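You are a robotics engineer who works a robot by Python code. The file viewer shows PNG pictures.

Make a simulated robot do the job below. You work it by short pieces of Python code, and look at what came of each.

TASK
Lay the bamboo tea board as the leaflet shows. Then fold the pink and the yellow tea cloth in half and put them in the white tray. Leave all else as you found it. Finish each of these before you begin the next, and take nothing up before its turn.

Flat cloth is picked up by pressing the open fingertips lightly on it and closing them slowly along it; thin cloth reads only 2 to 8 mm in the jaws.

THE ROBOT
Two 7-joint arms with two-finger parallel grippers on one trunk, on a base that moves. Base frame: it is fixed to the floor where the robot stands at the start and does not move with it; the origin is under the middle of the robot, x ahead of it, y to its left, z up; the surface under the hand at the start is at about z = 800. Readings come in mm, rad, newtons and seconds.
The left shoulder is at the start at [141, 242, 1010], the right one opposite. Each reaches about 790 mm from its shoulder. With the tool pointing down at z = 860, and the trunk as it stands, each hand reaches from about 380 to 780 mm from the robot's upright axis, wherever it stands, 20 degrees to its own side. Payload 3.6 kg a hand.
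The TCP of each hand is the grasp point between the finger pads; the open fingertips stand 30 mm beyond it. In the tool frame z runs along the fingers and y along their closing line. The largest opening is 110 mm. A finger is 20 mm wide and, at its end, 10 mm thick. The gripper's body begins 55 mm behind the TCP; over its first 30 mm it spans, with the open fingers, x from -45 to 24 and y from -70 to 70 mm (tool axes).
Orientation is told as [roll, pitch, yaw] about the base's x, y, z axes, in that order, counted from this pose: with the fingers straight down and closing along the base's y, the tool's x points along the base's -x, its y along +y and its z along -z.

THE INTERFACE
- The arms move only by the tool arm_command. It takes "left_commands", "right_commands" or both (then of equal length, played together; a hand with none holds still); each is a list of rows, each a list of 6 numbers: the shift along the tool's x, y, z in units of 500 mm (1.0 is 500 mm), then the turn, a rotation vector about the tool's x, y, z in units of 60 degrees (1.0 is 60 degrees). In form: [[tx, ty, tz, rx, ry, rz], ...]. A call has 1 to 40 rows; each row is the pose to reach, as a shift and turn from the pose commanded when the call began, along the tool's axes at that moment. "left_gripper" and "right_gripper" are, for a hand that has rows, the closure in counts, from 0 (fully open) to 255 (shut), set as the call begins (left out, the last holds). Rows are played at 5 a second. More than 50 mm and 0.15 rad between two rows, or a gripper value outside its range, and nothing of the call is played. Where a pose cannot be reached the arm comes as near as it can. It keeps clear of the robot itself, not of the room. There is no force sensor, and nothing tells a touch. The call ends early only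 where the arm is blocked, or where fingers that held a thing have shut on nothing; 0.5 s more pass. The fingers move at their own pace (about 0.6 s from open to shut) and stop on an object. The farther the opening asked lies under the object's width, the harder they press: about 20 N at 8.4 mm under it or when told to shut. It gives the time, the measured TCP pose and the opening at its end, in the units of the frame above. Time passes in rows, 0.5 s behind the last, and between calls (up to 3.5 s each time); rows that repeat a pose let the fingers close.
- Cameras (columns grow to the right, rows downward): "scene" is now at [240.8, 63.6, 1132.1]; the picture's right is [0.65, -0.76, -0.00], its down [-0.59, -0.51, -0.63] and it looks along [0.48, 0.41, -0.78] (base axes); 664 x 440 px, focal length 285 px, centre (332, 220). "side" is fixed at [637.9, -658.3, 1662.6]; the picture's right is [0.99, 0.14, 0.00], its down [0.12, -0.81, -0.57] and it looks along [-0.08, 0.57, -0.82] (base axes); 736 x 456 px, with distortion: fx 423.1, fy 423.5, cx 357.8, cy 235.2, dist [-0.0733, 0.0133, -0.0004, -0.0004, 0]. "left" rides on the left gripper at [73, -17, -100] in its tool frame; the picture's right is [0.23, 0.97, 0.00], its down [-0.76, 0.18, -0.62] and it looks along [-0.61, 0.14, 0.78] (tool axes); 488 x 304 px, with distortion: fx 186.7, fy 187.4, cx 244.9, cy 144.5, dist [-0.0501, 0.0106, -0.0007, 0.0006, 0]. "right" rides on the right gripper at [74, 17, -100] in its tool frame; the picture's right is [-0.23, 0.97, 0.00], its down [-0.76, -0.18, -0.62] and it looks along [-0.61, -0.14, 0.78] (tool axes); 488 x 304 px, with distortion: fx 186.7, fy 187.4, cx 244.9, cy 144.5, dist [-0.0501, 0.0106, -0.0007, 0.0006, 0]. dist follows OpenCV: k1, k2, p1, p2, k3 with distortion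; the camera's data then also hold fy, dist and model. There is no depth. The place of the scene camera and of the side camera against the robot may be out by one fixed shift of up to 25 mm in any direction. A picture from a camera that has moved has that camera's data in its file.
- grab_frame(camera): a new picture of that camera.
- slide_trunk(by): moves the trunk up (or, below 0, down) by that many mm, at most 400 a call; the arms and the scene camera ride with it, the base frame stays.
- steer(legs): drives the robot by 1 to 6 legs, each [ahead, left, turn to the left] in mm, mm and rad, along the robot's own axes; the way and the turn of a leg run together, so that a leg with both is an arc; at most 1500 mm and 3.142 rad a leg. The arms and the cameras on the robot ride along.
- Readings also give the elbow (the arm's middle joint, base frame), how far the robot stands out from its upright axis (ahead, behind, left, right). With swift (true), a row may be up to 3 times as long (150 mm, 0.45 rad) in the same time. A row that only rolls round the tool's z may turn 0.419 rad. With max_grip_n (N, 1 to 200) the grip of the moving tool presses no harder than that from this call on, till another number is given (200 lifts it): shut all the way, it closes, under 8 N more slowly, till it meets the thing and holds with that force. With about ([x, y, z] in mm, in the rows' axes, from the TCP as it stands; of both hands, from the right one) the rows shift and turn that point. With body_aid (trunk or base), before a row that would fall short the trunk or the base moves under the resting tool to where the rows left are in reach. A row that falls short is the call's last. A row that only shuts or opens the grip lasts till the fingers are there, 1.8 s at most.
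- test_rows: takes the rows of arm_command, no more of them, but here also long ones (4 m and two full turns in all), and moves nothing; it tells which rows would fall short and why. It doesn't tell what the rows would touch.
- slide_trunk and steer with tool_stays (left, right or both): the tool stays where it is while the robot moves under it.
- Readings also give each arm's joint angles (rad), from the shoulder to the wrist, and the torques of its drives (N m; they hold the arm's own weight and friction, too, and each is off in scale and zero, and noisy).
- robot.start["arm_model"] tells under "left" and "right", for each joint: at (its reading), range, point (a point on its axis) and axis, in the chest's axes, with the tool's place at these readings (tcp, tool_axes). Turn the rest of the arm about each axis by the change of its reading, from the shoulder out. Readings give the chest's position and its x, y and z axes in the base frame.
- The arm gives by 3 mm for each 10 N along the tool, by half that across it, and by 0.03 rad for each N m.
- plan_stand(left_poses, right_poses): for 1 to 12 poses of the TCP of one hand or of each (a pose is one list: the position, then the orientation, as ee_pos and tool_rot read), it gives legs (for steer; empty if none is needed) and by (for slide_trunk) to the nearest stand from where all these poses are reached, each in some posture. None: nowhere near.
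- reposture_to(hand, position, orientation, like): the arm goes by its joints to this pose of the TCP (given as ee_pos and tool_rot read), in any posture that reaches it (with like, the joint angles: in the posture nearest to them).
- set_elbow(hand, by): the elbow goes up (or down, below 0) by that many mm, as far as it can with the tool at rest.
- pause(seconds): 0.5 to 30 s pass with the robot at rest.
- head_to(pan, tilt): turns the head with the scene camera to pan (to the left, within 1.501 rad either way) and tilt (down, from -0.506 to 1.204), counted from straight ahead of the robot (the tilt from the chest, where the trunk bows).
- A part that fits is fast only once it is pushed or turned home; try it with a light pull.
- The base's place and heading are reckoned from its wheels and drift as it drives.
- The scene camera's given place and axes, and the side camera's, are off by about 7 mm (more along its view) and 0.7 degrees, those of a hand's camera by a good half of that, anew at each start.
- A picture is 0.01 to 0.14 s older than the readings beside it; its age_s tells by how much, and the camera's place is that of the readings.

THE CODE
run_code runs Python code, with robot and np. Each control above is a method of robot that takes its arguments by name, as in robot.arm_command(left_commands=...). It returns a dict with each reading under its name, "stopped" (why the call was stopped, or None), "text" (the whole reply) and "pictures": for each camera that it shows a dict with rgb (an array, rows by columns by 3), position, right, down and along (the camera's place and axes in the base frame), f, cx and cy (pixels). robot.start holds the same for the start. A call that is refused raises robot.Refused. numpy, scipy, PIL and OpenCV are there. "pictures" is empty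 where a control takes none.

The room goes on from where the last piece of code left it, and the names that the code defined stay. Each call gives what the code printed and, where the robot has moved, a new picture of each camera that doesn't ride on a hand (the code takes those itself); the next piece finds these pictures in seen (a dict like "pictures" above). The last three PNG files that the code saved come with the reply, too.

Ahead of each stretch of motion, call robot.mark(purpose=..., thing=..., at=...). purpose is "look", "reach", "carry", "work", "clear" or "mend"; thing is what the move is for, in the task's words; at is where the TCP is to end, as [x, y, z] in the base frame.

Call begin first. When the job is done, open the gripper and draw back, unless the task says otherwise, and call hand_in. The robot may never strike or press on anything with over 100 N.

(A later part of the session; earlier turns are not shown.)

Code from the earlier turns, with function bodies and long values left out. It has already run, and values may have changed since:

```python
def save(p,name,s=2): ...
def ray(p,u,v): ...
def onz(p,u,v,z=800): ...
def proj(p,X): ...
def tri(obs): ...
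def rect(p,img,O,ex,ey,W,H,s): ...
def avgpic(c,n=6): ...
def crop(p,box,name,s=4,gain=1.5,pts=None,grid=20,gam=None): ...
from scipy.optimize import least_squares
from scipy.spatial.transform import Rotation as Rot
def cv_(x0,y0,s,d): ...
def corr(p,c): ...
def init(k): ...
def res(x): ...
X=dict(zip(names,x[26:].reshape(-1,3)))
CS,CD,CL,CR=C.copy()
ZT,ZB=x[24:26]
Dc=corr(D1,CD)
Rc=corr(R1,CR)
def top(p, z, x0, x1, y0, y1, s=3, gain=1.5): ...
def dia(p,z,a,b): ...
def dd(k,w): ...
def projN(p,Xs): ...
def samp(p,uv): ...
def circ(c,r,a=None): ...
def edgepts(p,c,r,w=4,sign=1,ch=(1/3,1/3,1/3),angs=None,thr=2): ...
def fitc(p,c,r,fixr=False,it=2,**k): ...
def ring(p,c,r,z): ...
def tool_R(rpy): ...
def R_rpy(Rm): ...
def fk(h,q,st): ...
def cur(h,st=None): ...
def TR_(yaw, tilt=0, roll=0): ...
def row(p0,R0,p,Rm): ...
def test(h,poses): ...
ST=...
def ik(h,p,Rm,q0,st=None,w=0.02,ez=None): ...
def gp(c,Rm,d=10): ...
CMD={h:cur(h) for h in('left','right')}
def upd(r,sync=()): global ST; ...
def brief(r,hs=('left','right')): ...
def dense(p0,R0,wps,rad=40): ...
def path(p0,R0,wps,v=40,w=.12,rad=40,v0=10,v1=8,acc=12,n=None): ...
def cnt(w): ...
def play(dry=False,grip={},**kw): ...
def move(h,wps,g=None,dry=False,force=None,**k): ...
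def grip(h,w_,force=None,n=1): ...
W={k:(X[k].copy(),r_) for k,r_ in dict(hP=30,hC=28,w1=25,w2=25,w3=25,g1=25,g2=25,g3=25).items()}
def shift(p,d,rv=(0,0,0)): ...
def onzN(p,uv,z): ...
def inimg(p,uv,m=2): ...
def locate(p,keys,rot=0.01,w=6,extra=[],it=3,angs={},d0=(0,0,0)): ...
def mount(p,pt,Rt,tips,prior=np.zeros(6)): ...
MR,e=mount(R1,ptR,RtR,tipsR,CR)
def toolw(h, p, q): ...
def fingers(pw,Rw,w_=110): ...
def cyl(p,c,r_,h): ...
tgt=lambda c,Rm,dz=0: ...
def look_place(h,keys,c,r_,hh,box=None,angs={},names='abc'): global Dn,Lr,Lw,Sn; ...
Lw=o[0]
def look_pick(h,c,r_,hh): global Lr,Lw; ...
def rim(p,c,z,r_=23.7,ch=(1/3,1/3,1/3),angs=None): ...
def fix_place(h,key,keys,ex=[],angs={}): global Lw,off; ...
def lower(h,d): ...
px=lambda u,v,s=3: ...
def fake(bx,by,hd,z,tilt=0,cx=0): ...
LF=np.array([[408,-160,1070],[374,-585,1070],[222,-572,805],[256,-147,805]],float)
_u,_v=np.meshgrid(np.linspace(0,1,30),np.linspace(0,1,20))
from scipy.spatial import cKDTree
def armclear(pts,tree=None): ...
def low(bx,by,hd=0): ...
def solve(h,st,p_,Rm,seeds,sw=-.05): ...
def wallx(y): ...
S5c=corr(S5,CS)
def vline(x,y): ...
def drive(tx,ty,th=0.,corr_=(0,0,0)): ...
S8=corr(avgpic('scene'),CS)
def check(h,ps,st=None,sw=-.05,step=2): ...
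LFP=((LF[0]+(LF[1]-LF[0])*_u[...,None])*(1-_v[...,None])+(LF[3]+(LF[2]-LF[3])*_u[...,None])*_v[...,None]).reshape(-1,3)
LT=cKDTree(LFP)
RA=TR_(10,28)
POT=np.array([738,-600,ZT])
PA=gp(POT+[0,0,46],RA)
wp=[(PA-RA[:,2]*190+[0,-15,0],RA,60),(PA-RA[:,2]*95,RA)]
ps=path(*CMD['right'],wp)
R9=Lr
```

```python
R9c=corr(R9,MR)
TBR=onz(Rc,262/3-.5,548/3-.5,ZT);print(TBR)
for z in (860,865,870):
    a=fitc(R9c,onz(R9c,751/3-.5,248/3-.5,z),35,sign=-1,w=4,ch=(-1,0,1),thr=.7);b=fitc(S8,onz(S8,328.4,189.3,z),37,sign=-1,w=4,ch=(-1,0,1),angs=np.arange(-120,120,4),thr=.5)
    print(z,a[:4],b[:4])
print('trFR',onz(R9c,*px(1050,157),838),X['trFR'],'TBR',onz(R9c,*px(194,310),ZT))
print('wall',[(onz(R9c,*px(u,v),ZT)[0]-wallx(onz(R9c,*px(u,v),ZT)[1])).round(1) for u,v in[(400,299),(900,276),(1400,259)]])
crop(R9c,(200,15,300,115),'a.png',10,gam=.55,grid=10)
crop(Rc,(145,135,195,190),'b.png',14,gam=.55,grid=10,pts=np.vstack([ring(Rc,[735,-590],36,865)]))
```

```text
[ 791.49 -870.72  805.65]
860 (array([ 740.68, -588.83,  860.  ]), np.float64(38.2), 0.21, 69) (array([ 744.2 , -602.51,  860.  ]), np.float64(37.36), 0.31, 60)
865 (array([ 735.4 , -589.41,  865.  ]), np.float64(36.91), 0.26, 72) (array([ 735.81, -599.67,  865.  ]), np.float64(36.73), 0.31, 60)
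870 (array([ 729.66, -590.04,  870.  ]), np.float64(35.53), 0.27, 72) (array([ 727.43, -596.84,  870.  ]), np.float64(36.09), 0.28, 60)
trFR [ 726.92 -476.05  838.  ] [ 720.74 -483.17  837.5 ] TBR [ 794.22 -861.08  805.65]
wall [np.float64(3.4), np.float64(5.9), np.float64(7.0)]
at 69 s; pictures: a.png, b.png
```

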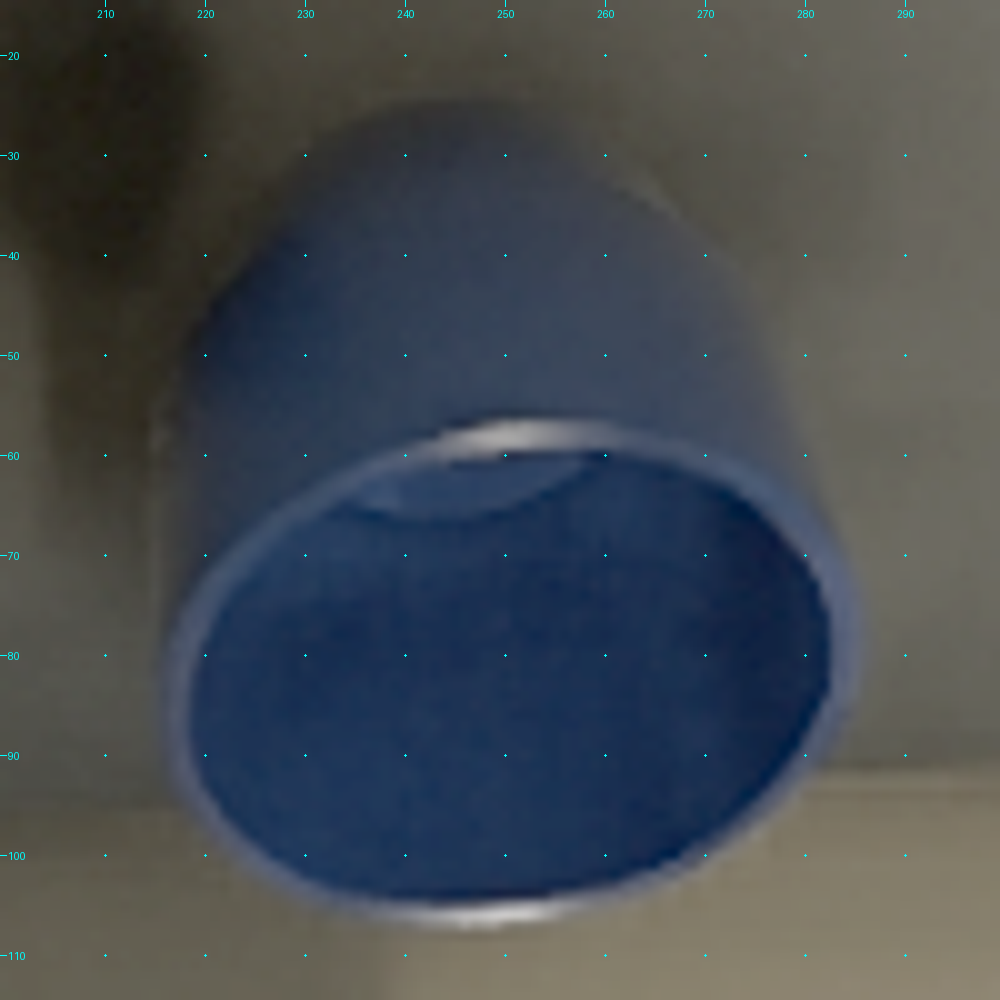

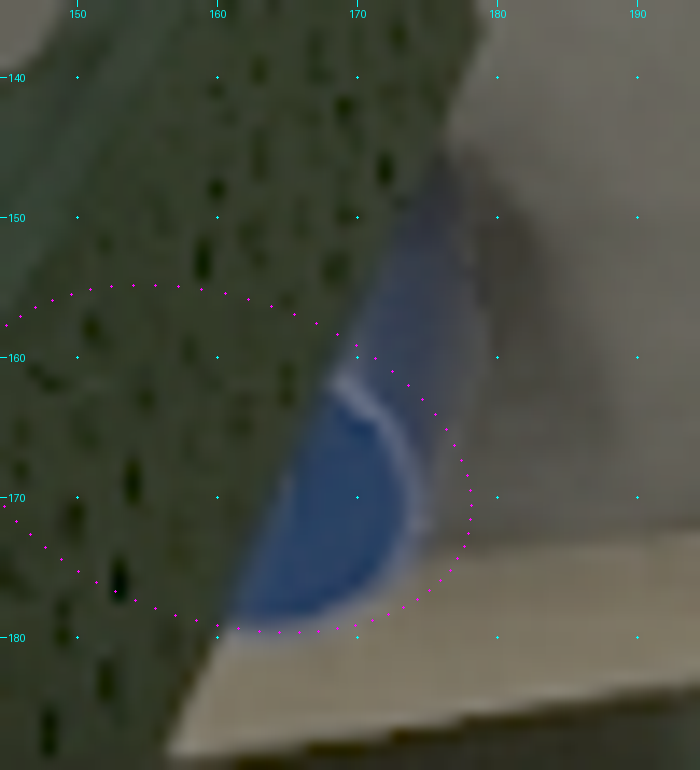

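```python
POTt=np.array([735.4,-589.5,ZT]);PA=gp(POTt+[0,0,45],RA)
robot.mark(purpose="reach",thing="blue tea pot",at=PA.round().tolist())
move('right',[(PA-RA[:,2]*55,RA,20),(PA,RA)],v=28)
r=grip('right',0,force=20)
look_pick('right',POTt,37,59.4);R10=Lr;st10=ST
```

```text
t 70.3 stopped None chest [84.6, -387.5, 1016.4] base [-36.7, -387.3, -0.008]
right [ 730.7 -589.1  859.3] [-0.002, -0.487, 0.175] w 109.9 dcmd [-0.1  1.2 -0.2] [-0.1  0.1 -0. ] elbow [390.2, -743.0, 1054.8] q [ 2.1   0.45 -1.88  1.1   1.92 -1.19  0.83]
t 71.3 stopped None chest [84.7, -387.5, 1016.3] base [-36.7, -387.3, -0.008]
right [ 730.9 -589.5  859.5] [-0.002, -0.485, 0.175] w 73.1 dcmd [0.1 0.8 0. ] [-0.1  0.2 -0. ] elbow [390.2, -743.0, 1054.8] q [ 2.1   0.45 -1.88  1.1   1.92 -1.19  0.83]
at 71 s; pictures: scene, side, a.png
```

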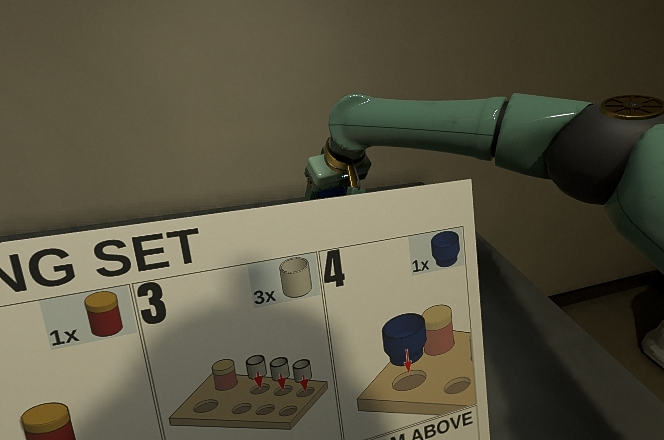

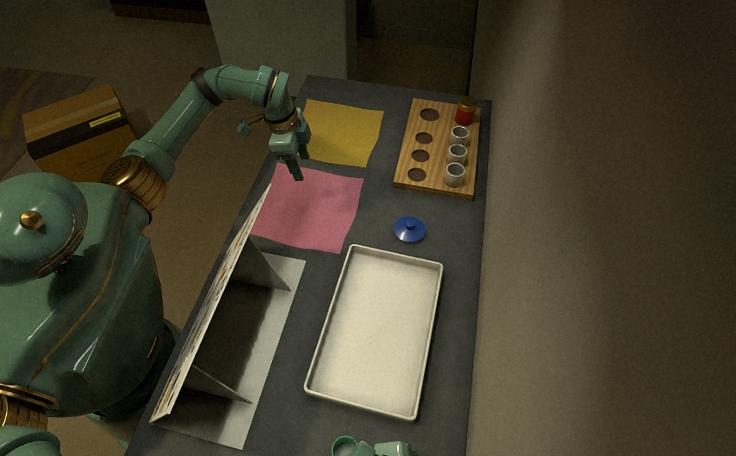

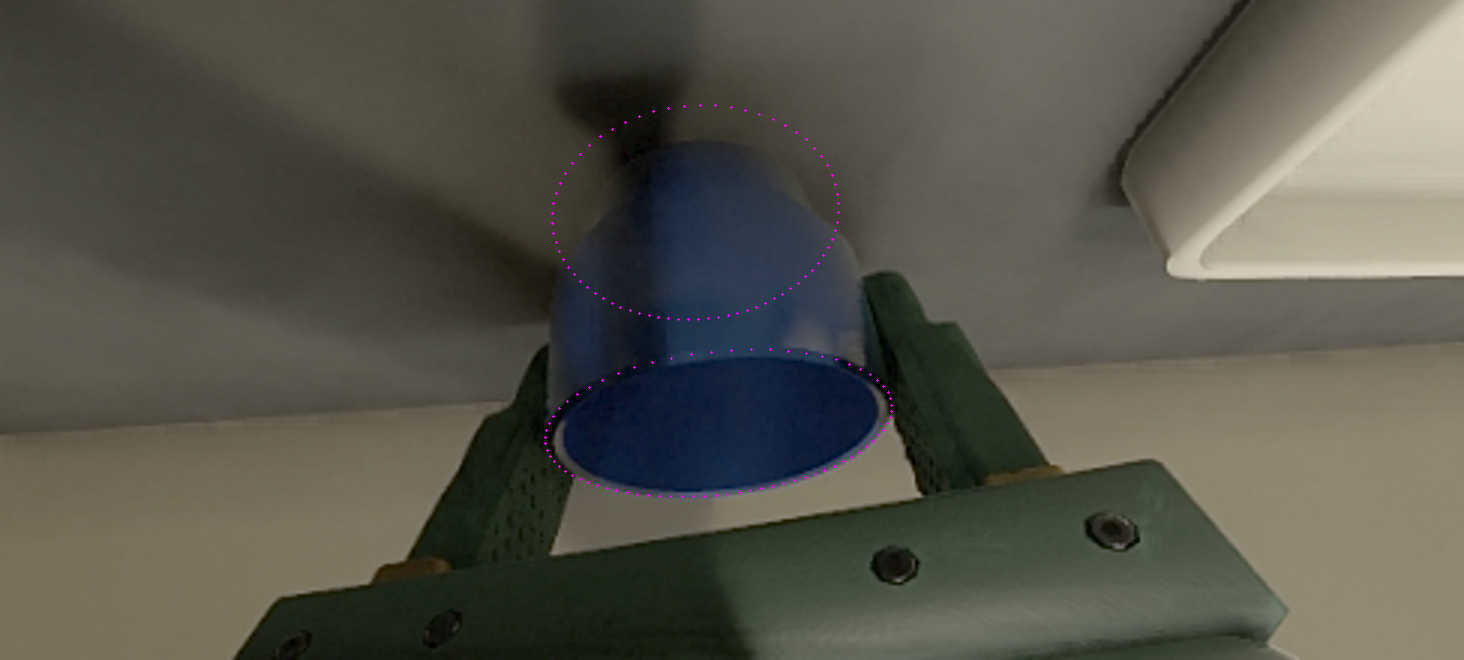

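```python
a=fitc(Lw,[735.4,-589.5,865],34.2,sign=1,w=2.5,ch=(1,1,0),thr=1);print('inner',a[:4])
a9=fitc(R9c,[735.4,-589.5,865],34.2,sign=1,w=2.5,ch=(1,1,0),thr=1);print('inner9',a9[:4])
pw,Rw=cur('right');held=Rw.T@(np.r_[a[0][:2],ZT]-pw);print(held)
crop(Lw,(170,30,310,180),'a.png',7,gam=.55,grid=0,pts=np.vstack([ring(Lw,a[0],28.5,ZT),ring(Lw,a[0],a[1],865)]))
def base_xy():
    c=np.array(ST['chest position']);ax=np.array(ST['chest axes'])[1];h=np.arctan2(-ax[0],ax[1]);return c[:2]-122.5*np.array([np.cos(h),np.sin(h)])
def sweep(h,st=None):
    st=st or ST;pts,Rm=fk(h,st[h+'_joint angles'],st)
    A=np.vstack([np.linspace(pts[i],pts[i+1],12) for i in range(1,7)]+[pts[-1]+Rm@[80,0,-110]])
    return min(LT.query(A+[.085*dy,dy,0])[0].min() for dy in range(-1000,1000,10)).round()
b=base_xy();CAR=np.array([b[0]+610,b[1]-215,1120]);RCAR=TR_(15,28)
p0=CMD['right'][0]
ps=path(*CMD['right'],[(p0+[-10,0,90],RA,50),(CAR,RCAR)]);check('right',ps,sw=.1)
robot.mark(purpose="carry",thing="blue tea pot",at=[713,381,873])
play(right=ps);print('sweep',sweep('right'))
```

```text
inner (array([ 734.63, -589.06,  865.  ]), np.float64(33.87), 0.2, 70)
inner9 (array([ 735.32, -589.6 ,  865.  ]), np.float64(34.05), 0.19, 72)
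[21.79 -0.11 49.39]
arm,cam,err [(147, 272, 0), (152, 242, 0), (173, 193, 0), (192, 149, 0), (210, 135, 0), (203, 140, 0), (203, 140, 0)] [ 2.59  0.71 -1.64  1.52  2.4  -1.87  1.17]
t 74.1 stopped None chest [84.8, -387.5, 1016.3] base [-36.7, -387.3, -0.008]
right [ 571.7 -601.5 1120. ] [0.0, -0.494, 0.267] w 73.1 dcmd [-0.5  0.2  0. ] [ 0.1 -0.3  0.3] elbow [289.1, -812.0, 1181.9] q [ 2.68  0.71 -1.77  1.53  2.43 -1.78  1.11]
sweep 126.0
at 74 s; pictures: scene, side, a.png
```

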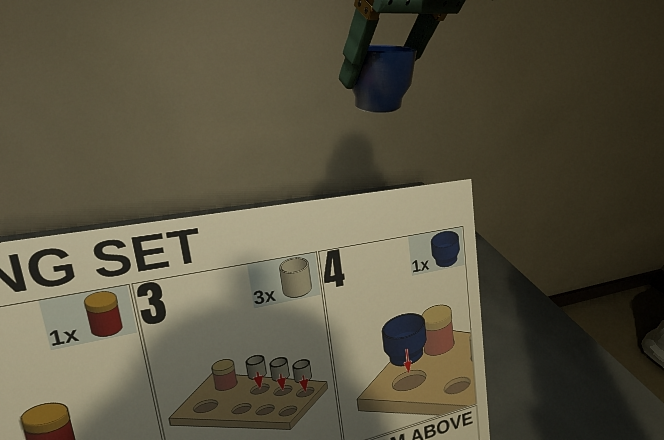

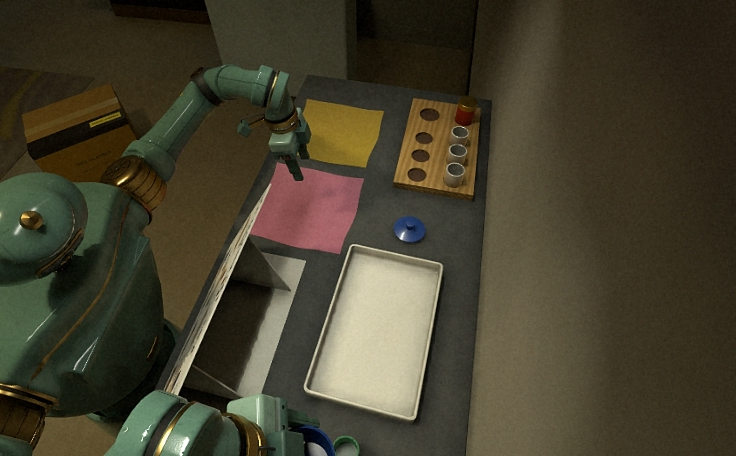

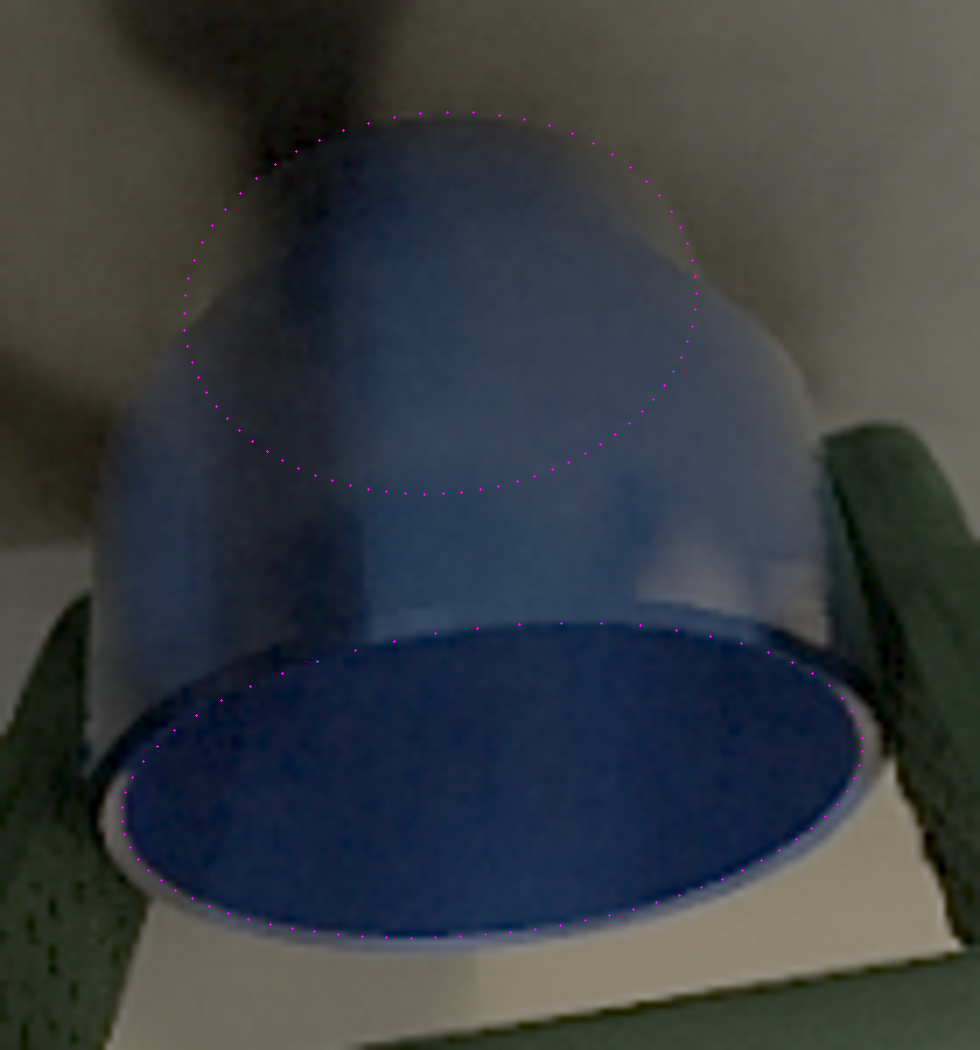

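```python
def drive(tx,ty,th=0.):
    b=base_xy();ax=np.array(ST['chest axes'])[1];h=np.arctan2(-ax[0],ax[1])
    d=Rot.from_euler('z',-h).as_matrix()@[tx-b[0],ty-b[1],0];dh=th-h
    r=upd(robot.steer(legs=[[float(d[0]),float(d[1]),float(dh) if abs(dh)>.015 else 0.]]),sync=['left','right'])
    brief(r);return r
robot.mark(purpose="carry",thing="blue tea pot",at=[713,381,873])
r=drive(22,280)
S9=corr(avgpic('scene'),CS)
o=locate(S9,['hP','g1','g2','g3'],w=12,it=4,rot=.02);print(o[1:])
crop(o[0],(0,80,500,440),'a.png',3,gam=.6,grid=0,pts=np.vstack([ring(o[0],W[k][0],W[k][1],ZB) for k in W]+[projN(o[0],[X[k] for k in ['bNL','bNR','bFR','bFL','knob','yFL','yFR','pFL','tBL']])]))
```

```text
t 78.1 stopped None chest [147.8, 270.7, 1016.3] base [27.3, 274.1, -0.002]
left [476.8 668.4 970. ] [0.0, -0.18, -0.005] w 56.7 dcmd [0. 0. 0.] [0. 0. 0.] elbow [228.1, 819.0, 1034.0] q [ 2.22  1.46 -1.36  2.1   2.62 -2.33  1.54]
right [ 635.1   56.8 1119.9] [0.0, -0.494, 0.267] w 73.1 dcmd [0. 0. 0.] [0. 0. 0.] elbow [353.1, -152.9, 1182.0] q [ 2.68  0.71 -1.77  1.53  2.43 -1.77  1.11]
(array([-4.13,  5.65,  0.39]), array([0.03, 0.23, 0.18]), 0.18)
at 78 s; pictures: scene, side, a.png
```

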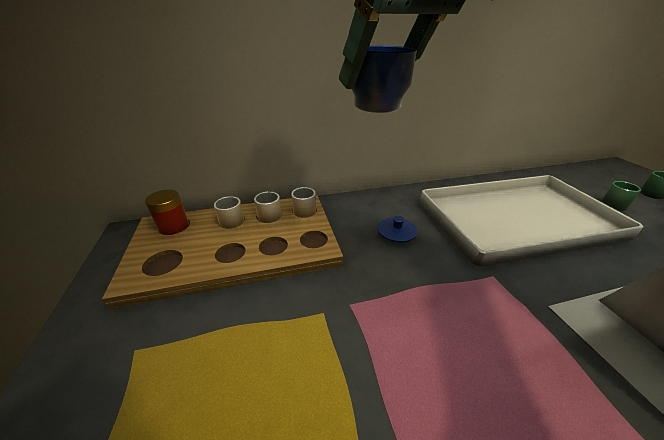

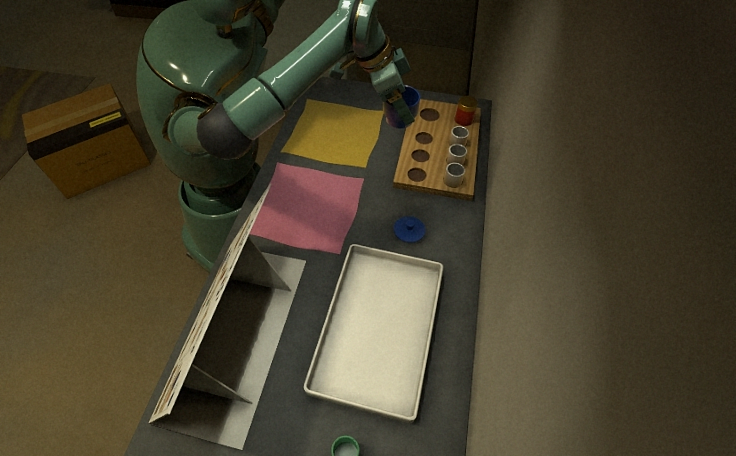

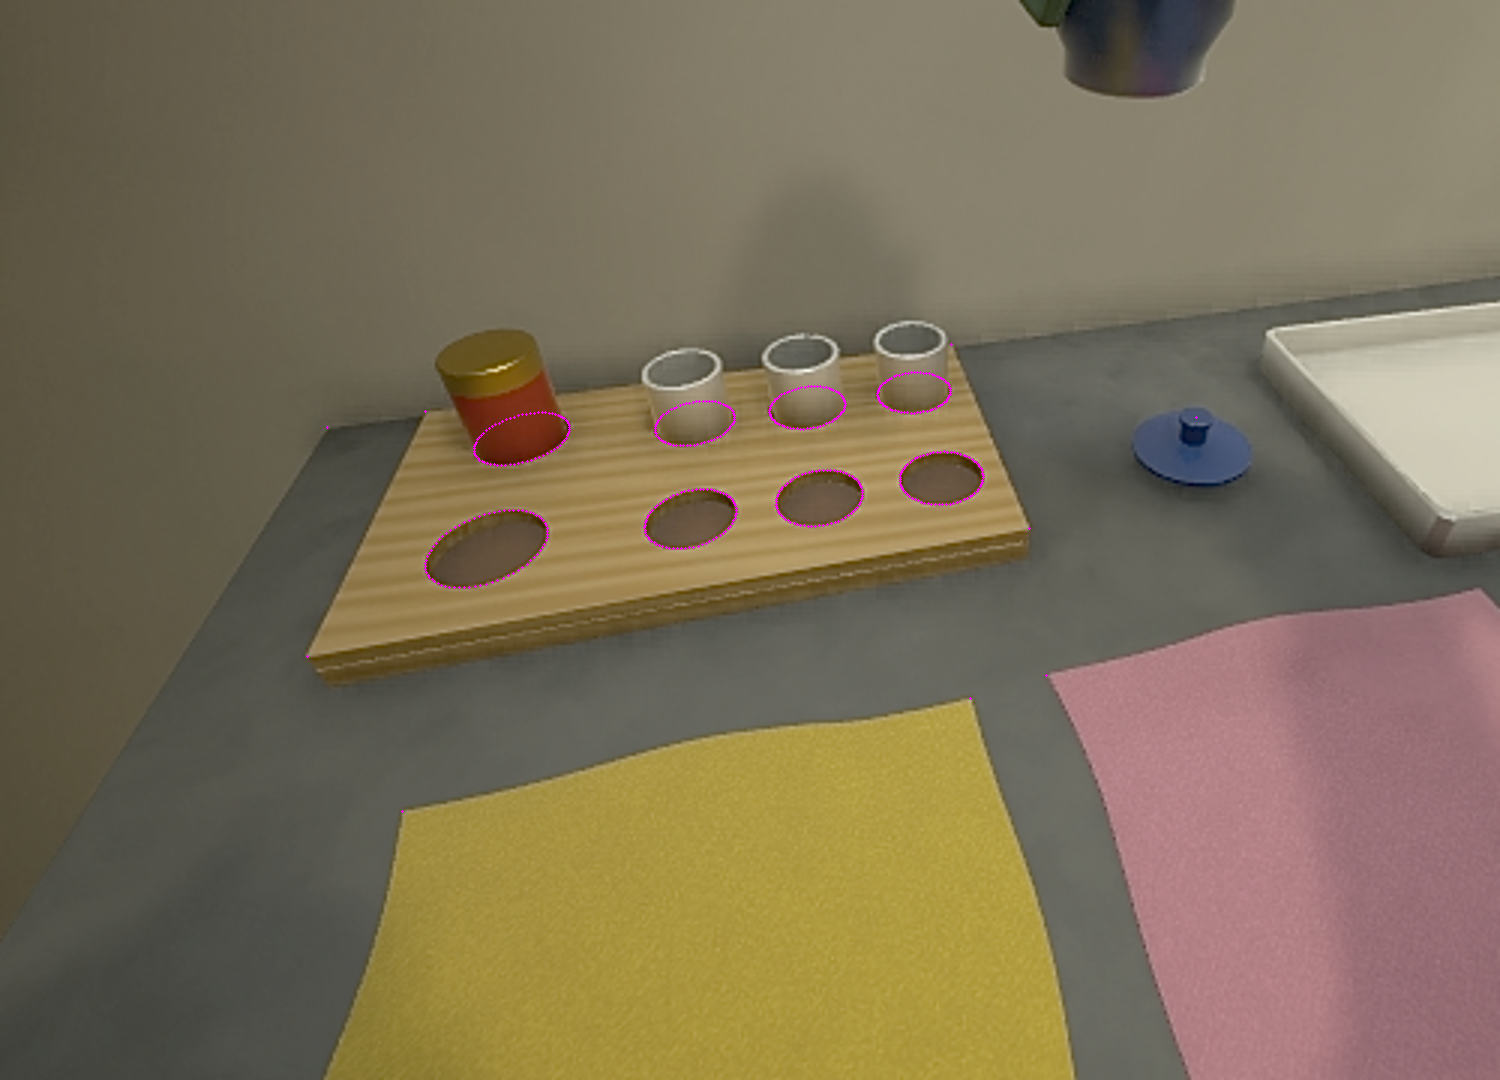

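```python
SCN=o[0];off=np.array([-5,3,0.]);RP=TR_(25,28)
wp=[(tgt(W['hP'][0],RP,105)+[-8,-20,0],RP,60),(tgt(W['hP'][0],RP,25),RP)]
ps=path(*CMD['right'],wp);check('right',ps,sw=0)
robot.mark(purpose="carry",thing="blue tea pot",at=tgt(W['hP'][0],RP).round().tolist())
play(right=ps)
look_place('right',[],W['hP'][0],28.5,0)
```

```text
arm,cam,err [(80, 258, 0), (75, 297, 0), (105, 356, 0), (154, 420, 0), (202, 486, 0), (220, 532, 0), (222, 546, 0), (222, 546, 0)] [ 2.   -0.16 -1.5   0.9   1.75 -1.51  1.09]
t 81.2 stopped None chest [147.8, 270.6, 1016.4] base [27.3, 274.1, -0.002]
right [714.4 376.8 897.8] [0.0, -0.489, 0.435] w 73.1 dcmd [-0.2 -0.2 -0.4] [ 0.  -0.  -0.1] elbow [461.2, 107.1, 1077.0] q [ 2.16 -0.17 -1.82  0.91  2.   -1.3   1.04]
bottom [713.05 381.37 843.96] hole [713.24 381.61 829.36]
at 81 s; pictures: scene, side, a.png, b.png
```

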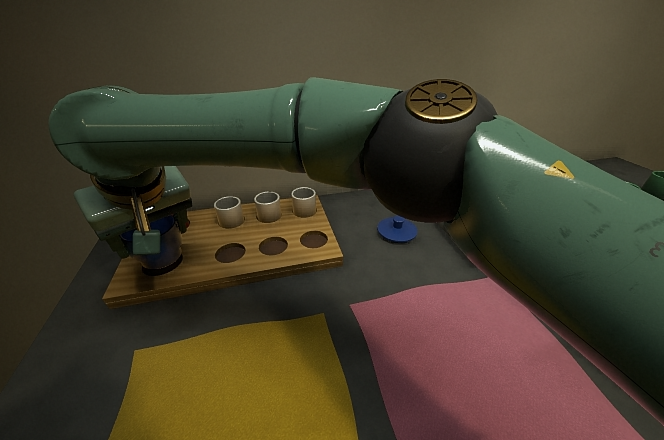

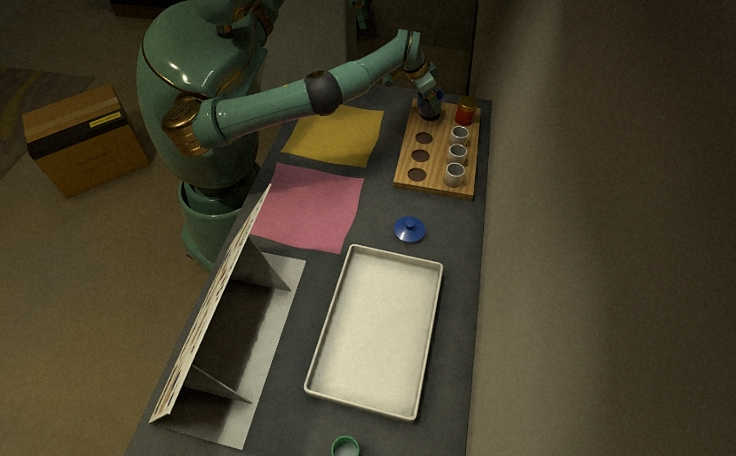

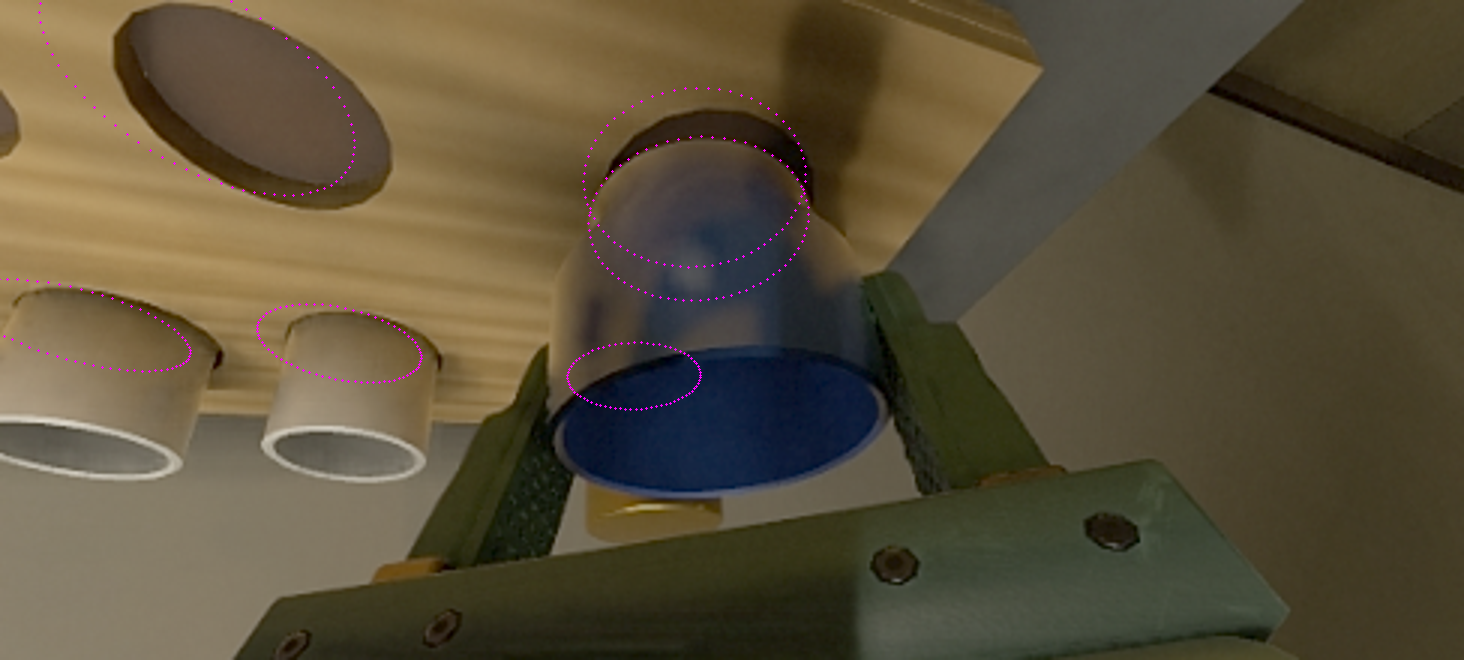

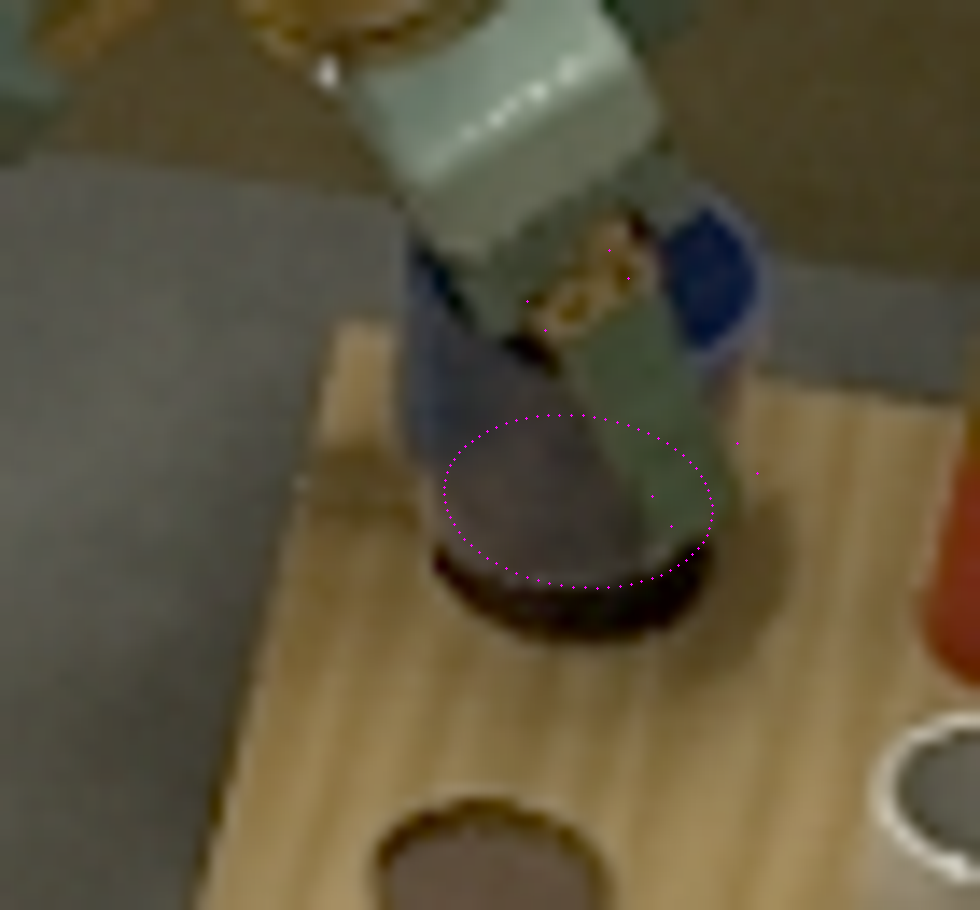

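```python
ZR=ZB-10+51.8
ex=[(X['bNL'],px(1042,69)),(np.r_[W['w1'][0][:2],ZR],px(344,452))]
def rough(p,ex,d0):
    s=least_squares(lambda v:np.r_[np.concatenate([proj(shift(p,v),Xw)-uv for Xw,uv in ex]),(v-d0)/20],np.array(d0,float));return s.x
off=rough(corr(Lr,MR),ex+[(W['g1'][0],px(262,116))],off);print(off)
d=fix_place('right','hP',['g1'],ex=ex,angs={'hP':np.arange(120,280,3)})
pw,Rw=toolw('right',Lr,Lw);b=pw+Rw@held
crop(Lw,(0,0,488,220),'a.png',3,grid=0,gam=.6,pts=np.vstack([ring(Lw,b,28.5,b[2]),ring(Lw,b,37,b[2]+59.4)]+[ring(Lw,W[k][0],W[k][1],ZB) for k in W]+[ring(Lw,W[k][0],24,ZR) for k in('w1','w2')]))
crop(Dn,(400,78,460,130),'b.png',14,grid=0,gam=.6,pts=np.vstack([ring(Dn,b,28.5,b[2]),ring(Dn,b,37,b[2]+59.4)]))
```

```text
[-10.64  -1.68   3.4 ]
(array([-10.4 ,  -1.98,   4.03]), array([-0.07,  0.57, -0.18]), 0.19)
off [-10.86  -2.37   2.96] bottom [706.65 375.93 846.89] to go [  6.59   5.68 -27.54]
at 81 s; pictures: a.png, b.png
```

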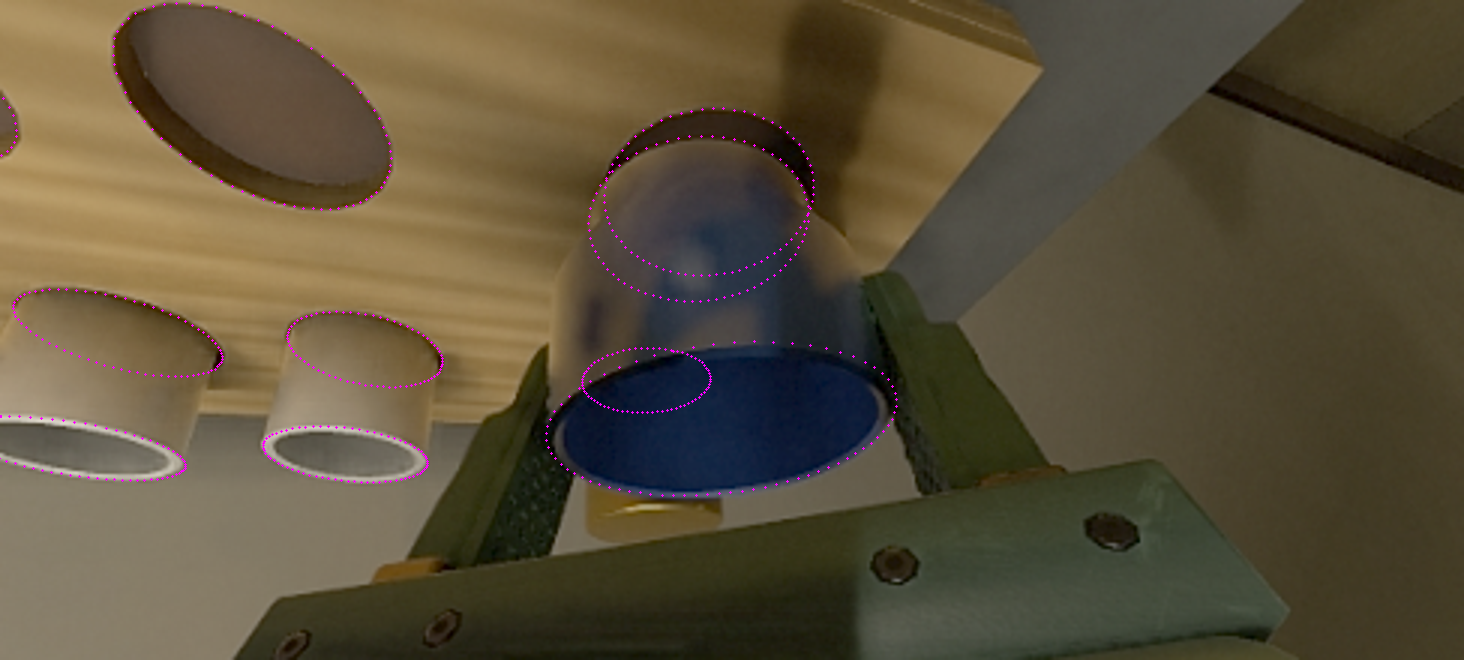

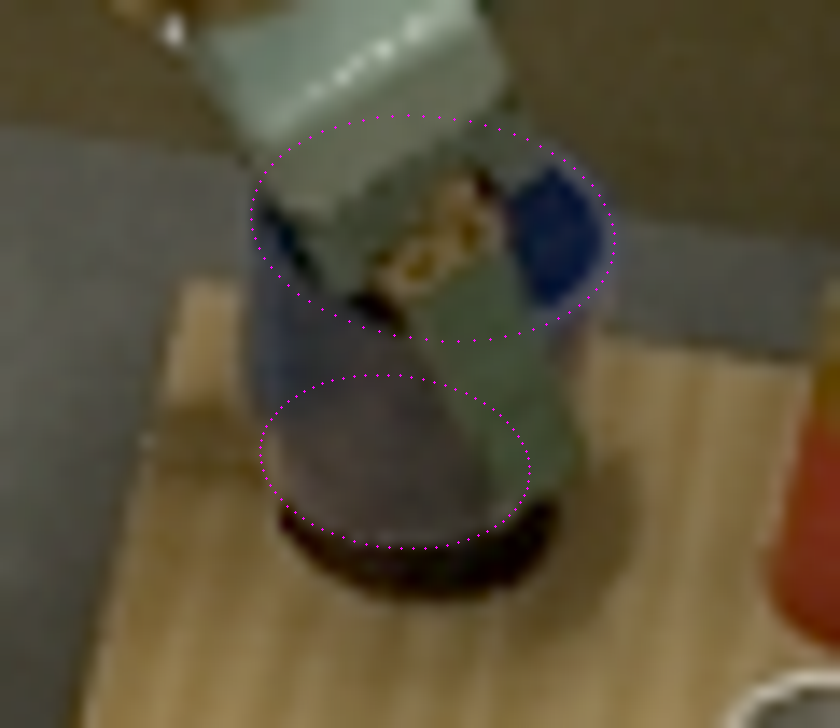

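```python
p0=CMD['right'][0]
move('right',[(p0+[6.0,5.5,-12.5],RP)],v=8,v0=6,v1=4)
look_place('right',[],W['hP'][0],28.5,0)
d=fix_place('right','hP',['g1'],angs={'hP':np.arange(150,260,3)})
pw,Rw=toolw('right',Lr,Lw);b=pw+Rw@held
crop(Lw,(0,0,400,200),'a.png',4,grid=0,gam=.6,pts=np.vstack([ring(Lw,b,28.5,b[2]),ring(Lw,b,37,b[2]+59.4)]+[ring(Lw,W[k][0],W[k][1],ZB) for k in W]+[ring(Lw,W[k][0],24,ZR) for k in('w1','w2')]))
crop(Dn,(400,78,460,130),'b.png',14,grid=0,gam=.6,pts=np.vstack([ring(Dn,b,28.5,b[2]),ring(Dn,b,37,b[2]+59.4)]))
```

```text
t 82.3 stopped None chest [147.8, 270.7, 1016.4] base [27.3, 274.1, -0.002]
right [720.7 382.  885.7] [0.0, -0.489, 0.435] w 73.1 dcmd [ 0.1 -0.5  0. ] [ 0.  -0.  -0.1] elbow [459.9, 117.0, 1065.1] q [ 2.13 -0.2  -1.82  0.84  1.99 -1.29  1.  ]
bottom [713.49 381.2  834.83] hole [713.24 381.61 829.36]
(array([-10.51,  -2.49,   5.38]), array([ 0.12,  0.87, -0.05]), 0.15)
off [-11.29  -2.45   3.85] bottom [712.24 381.23 835.67] to go [  1.     0.39 -16.31]
at 82 s; pictures: scene, side, a.png, b.png
```

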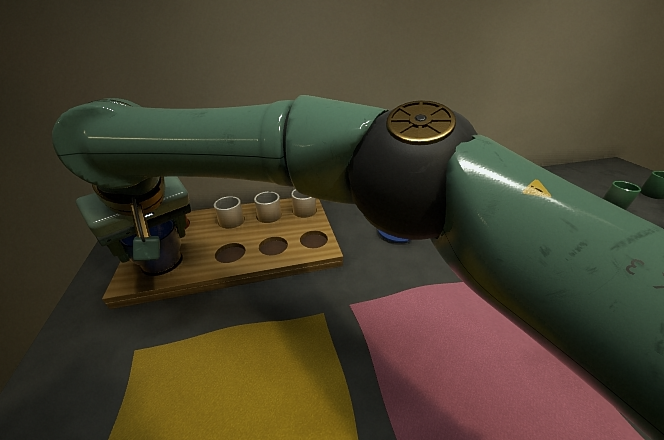

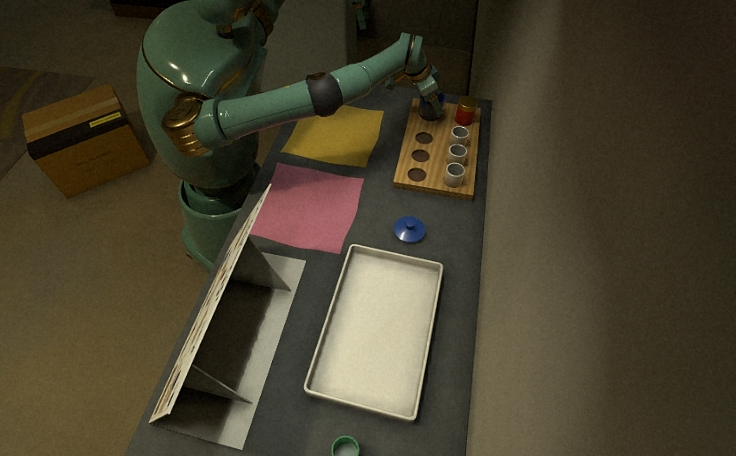

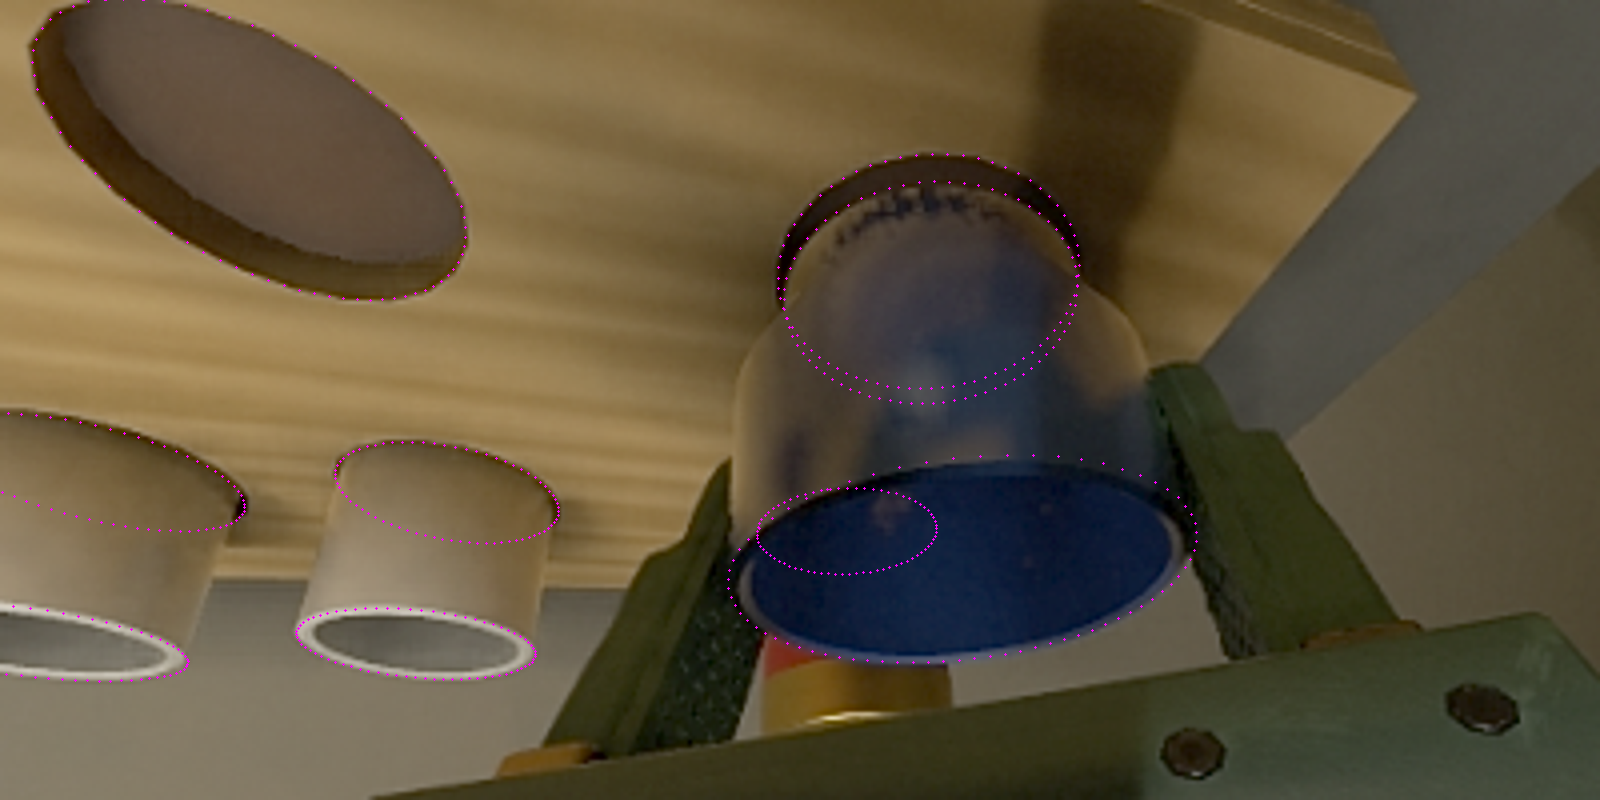

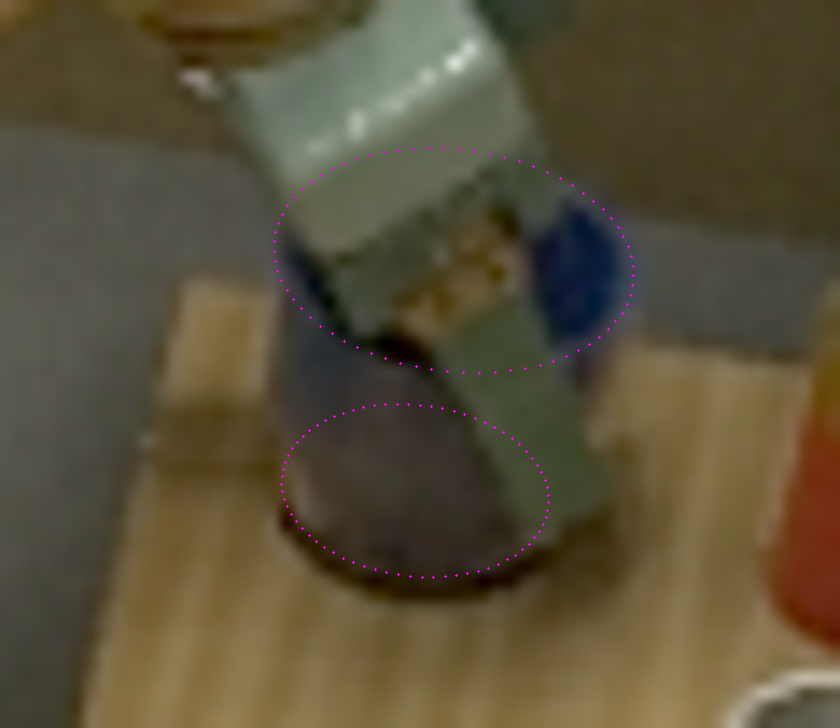

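```python
p0=CMD['right'][0];tq=np.array(ST['right_joint torques'])
move('right',[(p0+[0.2,0.1,-14.8],RP)],v=6,v0=5,v1=3)
print(np.array(ST['right_joint torques'])-tq)
look_place('right',[],W['hP'][0],37,59.4)
```

```text
t 83.2 stopped None chest [147.2, 270.6, 1016.6] base [27.3, 274.1, -0.002]
right [720.5 382.8 873. ] [0.0, -0.489, 0.435] w 73.1 dcmd [-0.3  0.2  2.1] [ 0.  -0.  -0.1] elbow [461.0, 118.1, 1058.2] q [ 2.1  -0.2  -1.83  0.84  1.97 -1.26  1.  ]
[-2.56  0.39 -1.13  0.4   0.32 -0.54 -0.05]
bottom [712.86 381.92 823.01] hole [713.24 381.61 829.36]
at 83 s; pictures: scene, side, a.png, b.png
```

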